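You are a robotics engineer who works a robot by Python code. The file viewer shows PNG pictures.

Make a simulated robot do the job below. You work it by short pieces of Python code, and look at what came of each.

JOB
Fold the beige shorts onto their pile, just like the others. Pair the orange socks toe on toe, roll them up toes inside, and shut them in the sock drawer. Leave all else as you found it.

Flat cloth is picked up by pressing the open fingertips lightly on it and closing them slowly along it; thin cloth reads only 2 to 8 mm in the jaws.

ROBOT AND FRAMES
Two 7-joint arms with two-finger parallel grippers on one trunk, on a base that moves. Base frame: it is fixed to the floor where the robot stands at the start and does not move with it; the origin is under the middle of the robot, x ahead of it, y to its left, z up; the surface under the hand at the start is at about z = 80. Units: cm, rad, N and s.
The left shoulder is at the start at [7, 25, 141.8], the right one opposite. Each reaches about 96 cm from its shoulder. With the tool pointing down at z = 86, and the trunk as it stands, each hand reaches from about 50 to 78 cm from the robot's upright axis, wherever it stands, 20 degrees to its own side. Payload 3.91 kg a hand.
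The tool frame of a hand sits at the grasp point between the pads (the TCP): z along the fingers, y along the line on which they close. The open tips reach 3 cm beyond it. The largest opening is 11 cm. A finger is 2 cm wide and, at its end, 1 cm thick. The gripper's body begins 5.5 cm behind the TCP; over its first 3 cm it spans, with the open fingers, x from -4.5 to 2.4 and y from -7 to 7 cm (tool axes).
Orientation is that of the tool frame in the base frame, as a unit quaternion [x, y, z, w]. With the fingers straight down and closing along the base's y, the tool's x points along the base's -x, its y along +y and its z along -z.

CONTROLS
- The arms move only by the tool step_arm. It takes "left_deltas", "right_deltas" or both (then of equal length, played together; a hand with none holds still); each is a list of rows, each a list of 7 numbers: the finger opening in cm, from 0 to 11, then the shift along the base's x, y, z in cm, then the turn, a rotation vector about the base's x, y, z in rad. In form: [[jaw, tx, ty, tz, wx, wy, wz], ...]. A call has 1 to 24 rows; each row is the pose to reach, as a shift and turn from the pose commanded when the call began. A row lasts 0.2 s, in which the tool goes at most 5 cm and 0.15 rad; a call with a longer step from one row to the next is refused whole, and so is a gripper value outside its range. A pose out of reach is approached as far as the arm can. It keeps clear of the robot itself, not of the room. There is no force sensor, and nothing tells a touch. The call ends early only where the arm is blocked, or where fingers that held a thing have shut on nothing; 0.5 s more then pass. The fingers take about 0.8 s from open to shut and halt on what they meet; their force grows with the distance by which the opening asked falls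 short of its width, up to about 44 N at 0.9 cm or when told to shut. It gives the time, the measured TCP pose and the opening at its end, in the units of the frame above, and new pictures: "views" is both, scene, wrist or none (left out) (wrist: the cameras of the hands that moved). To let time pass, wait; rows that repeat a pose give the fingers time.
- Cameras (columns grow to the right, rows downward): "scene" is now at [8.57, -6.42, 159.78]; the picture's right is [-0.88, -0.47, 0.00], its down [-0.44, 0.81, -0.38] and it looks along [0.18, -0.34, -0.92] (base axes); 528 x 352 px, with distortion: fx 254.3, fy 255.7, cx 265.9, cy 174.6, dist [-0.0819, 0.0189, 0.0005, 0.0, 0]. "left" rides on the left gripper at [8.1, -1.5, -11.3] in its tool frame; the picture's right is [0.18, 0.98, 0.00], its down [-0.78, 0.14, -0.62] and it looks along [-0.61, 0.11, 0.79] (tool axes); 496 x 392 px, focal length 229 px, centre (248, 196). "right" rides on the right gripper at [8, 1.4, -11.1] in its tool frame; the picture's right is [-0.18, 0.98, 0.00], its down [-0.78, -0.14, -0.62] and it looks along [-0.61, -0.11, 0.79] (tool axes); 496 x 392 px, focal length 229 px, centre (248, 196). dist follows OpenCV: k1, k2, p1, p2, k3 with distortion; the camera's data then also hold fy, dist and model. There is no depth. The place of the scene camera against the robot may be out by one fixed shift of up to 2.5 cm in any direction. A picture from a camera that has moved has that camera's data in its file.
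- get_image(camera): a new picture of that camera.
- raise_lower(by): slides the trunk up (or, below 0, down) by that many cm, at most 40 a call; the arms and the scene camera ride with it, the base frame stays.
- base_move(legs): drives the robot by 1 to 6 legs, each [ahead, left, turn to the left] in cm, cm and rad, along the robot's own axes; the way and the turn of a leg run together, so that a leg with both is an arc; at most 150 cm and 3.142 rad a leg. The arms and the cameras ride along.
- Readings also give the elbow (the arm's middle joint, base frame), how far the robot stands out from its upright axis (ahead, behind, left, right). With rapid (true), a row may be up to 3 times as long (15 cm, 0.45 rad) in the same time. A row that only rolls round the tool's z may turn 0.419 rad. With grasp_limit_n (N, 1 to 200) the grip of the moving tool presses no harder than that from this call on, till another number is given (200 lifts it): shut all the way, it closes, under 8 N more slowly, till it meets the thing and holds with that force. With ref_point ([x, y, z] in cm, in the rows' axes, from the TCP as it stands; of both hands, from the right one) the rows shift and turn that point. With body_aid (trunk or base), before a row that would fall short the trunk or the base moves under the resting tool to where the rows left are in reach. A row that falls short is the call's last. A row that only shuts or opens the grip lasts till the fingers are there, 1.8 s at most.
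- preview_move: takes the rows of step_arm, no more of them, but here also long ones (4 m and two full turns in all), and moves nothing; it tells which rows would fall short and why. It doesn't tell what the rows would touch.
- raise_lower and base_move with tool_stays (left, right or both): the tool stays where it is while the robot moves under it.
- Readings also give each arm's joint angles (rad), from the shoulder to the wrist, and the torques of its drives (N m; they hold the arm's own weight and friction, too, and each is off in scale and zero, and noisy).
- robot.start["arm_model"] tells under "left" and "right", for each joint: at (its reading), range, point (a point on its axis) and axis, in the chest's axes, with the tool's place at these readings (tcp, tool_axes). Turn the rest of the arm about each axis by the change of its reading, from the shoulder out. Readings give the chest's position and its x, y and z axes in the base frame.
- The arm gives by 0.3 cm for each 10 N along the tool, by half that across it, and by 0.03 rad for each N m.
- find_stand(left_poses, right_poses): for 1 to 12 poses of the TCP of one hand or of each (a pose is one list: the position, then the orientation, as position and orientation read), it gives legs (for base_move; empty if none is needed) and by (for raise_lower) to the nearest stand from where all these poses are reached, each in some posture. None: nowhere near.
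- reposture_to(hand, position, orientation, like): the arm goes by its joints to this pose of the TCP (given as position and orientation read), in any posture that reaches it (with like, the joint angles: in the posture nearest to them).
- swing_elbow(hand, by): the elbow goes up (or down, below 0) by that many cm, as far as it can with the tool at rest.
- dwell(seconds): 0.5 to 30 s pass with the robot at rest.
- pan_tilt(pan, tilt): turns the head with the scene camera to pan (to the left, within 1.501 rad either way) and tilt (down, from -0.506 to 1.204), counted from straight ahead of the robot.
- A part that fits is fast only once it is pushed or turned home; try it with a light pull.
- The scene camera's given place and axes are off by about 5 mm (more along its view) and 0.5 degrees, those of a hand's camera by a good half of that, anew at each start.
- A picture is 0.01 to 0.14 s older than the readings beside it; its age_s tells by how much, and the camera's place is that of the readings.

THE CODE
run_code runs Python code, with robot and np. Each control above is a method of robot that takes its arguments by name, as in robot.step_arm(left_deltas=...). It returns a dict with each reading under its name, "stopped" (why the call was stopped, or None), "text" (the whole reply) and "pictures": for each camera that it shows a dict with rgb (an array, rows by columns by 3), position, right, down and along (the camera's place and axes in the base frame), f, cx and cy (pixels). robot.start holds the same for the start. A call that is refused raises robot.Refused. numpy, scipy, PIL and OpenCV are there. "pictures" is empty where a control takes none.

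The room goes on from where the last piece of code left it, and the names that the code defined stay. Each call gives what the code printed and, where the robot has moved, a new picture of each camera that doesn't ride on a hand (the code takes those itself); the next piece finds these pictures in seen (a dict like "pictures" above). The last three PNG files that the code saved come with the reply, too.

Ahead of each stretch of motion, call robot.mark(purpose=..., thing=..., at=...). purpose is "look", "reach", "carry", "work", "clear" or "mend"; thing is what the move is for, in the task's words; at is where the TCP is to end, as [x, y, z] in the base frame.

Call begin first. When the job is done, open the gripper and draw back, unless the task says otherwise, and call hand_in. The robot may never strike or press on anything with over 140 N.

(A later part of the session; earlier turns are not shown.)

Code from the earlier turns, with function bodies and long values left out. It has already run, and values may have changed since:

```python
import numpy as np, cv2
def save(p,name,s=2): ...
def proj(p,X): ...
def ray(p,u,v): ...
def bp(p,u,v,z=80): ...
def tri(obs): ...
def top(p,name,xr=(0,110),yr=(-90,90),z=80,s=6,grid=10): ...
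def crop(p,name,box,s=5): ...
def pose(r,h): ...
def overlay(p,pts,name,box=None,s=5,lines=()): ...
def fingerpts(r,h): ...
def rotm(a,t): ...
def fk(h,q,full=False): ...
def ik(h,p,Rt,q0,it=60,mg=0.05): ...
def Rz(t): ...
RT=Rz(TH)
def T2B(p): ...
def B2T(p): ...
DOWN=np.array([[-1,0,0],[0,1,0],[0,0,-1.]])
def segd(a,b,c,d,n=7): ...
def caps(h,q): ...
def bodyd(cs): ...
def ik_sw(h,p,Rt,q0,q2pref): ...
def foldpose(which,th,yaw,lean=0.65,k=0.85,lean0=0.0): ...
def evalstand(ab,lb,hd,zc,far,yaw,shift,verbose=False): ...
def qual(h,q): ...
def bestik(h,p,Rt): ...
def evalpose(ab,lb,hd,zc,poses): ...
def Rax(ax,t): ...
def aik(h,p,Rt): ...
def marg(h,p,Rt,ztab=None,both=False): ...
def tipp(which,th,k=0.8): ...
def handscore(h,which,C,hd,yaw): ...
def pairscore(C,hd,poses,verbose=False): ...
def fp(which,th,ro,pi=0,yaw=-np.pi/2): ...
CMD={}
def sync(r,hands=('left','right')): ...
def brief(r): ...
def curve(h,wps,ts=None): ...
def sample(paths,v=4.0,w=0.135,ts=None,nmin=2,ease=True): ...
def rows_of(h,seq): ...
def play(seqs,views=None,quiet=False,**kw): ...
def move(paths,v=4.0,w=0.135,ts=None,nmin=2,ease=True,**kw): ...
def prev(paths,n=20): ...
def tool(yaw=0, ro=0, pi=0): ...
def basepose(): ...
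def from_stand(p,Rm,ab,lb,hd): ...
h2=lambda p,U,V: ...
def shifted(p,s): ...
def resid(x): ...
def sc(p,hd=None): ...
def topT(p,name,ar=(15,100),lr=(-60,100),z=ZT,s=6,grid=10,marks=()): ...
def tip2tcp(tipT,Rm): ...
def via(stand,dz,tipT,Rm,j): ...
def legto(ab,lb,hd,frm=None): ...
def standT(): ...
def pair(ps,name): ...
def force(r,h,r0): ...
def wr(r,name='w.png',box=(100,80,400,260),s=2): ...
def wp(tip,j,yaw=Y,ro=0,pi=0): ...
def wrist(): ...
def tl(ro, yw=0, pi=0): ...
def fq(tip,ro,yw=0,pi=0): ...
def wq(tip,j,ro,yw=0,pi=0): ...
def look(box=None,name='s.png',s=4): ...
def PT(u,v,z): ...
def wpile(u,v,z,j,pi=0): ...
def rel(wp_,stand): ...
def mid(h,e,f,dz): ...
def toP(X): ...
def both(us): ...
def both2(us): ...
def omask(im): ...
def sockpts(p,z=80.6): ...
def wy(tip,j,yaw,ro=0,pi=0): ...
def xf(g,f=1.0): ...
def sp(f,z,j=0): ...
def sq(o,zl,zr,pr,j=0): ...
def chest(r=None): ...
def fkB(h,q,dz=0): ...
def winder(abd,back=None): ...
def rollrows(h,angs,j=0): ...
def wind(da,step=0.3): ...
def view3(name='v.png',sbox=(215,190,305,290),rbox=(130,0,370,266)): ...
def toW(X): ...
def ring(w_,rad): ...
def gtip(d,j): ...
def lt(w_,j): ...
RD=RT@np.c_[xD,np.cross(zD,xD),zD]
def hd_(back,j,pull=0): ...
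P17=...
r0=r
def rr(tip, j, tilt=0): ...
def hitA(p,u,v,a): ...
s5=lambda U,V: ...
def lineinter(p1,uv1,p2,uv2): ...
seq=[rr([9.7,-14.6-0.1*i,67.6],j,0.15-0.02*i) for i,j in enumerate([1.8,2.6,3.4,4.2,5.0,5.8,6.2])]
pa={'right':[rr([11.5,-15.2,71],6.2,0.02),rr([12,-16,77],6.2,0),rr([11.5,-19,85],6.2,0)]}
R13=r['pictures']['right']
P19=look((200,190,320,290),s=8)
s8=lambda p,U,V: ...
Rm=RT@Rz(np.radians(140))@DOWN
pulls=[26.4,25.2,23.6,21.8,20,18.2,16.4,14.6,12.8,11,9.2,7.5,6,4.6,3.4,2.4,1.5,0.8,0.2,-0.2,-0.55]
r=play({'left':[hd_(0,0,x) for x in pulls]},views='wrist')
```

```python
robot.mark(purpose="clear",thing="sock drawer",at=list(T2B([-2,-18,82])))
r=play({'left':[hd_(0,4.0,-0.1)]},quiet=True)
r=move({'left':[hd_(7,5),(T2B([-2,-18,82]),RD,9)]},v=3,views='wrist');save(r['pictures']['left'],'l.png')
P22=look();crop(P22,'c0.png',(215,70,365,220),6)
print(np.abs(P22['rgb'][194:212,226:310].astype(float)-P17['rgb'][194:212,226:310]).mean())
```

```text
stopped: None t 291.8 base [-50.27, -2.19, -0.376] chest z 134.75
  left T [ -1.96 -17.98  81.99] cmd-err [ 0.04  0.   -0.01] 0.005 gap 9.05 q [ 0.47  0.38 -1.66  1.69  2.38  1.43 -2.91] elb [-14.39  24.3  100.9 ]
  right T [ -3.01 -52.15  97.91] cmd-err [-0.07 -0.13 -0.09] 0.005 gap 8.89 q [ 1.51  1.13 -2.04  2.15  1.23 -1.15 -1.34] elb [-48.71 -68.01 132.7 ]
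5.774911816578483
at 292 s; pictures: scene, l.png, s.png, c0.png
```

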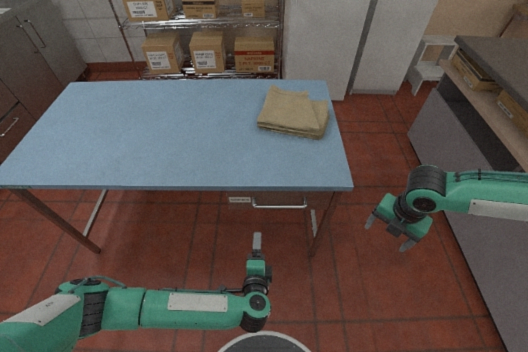

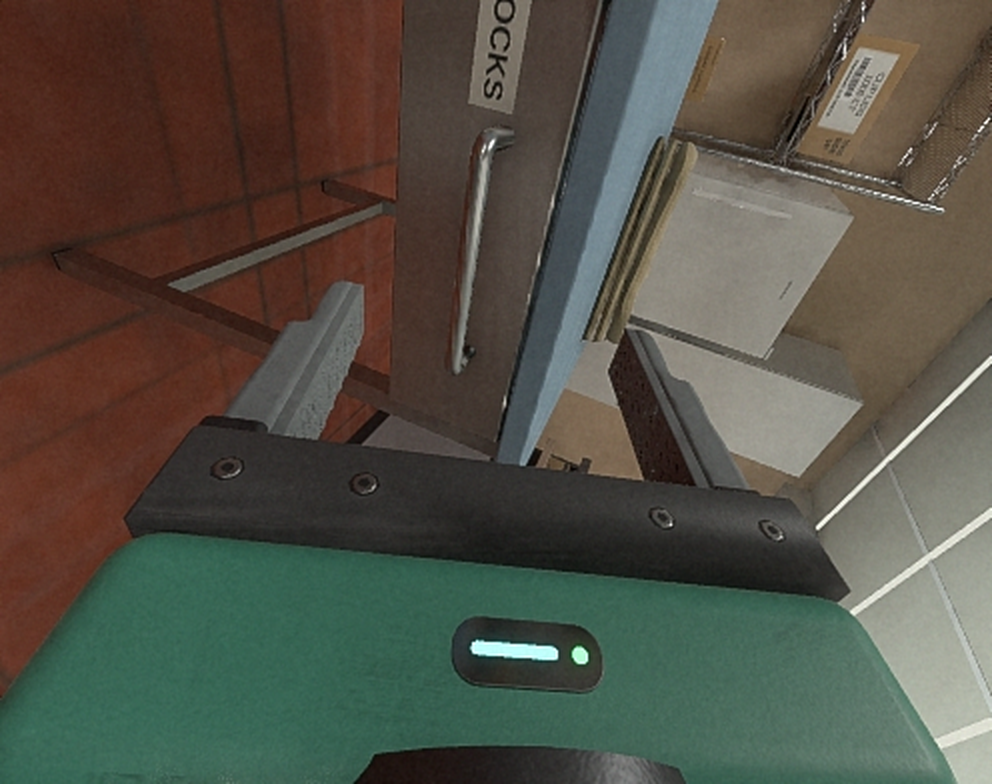

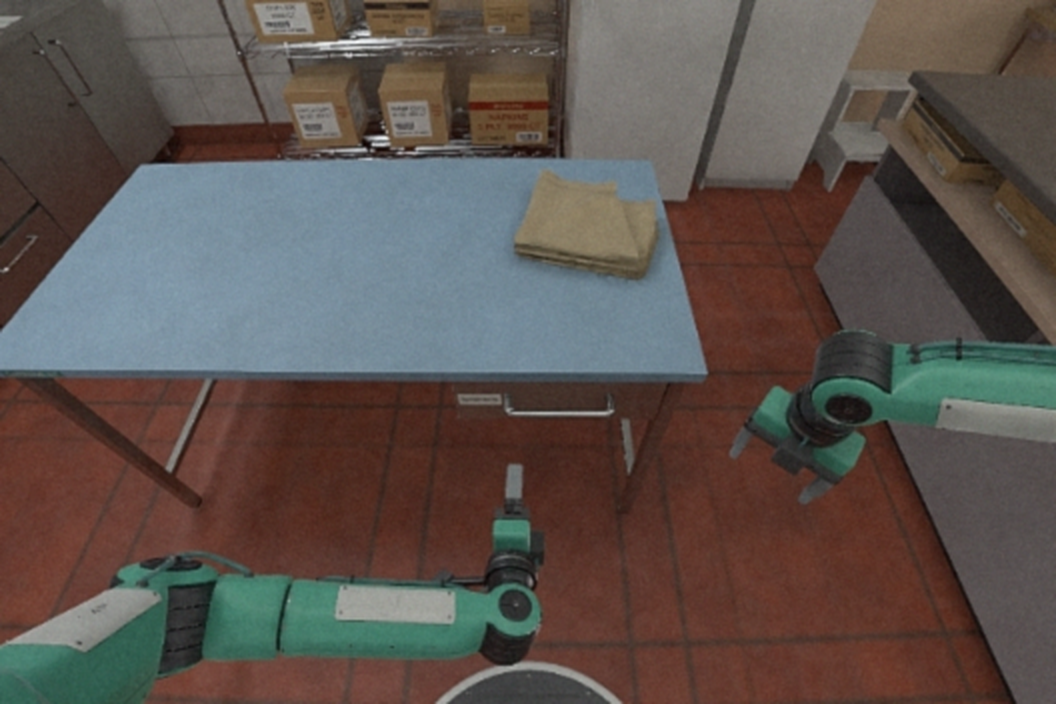

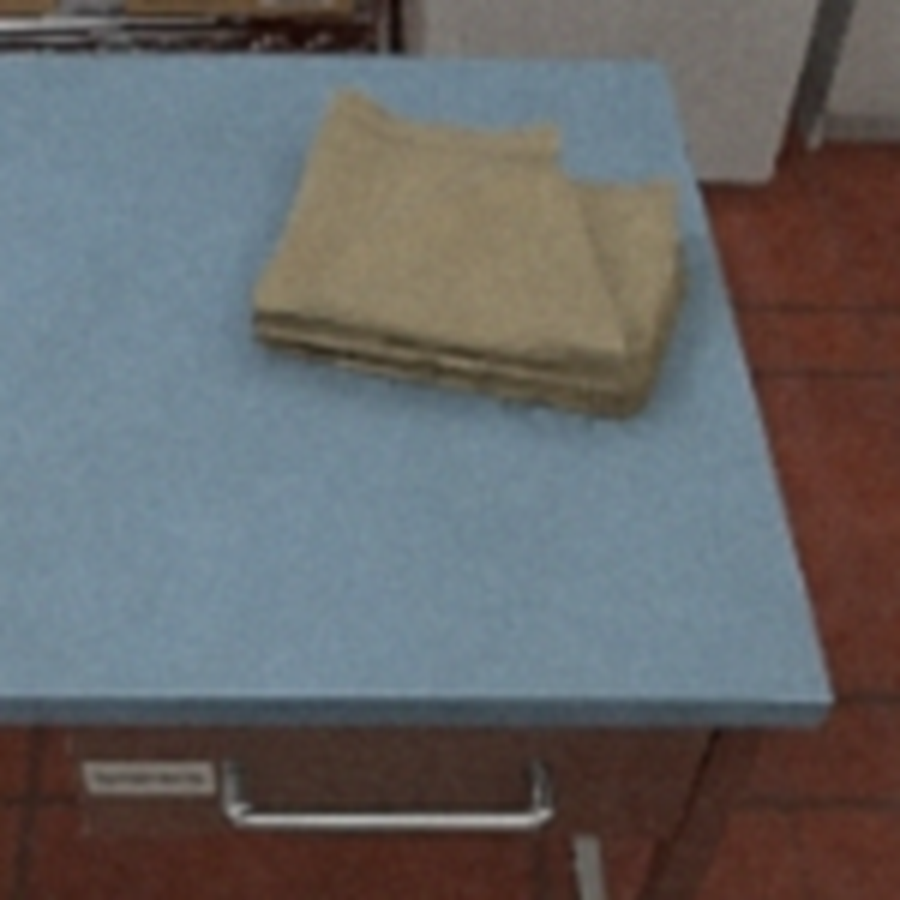

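Request:
hand_in()

```text
Handed in.
```

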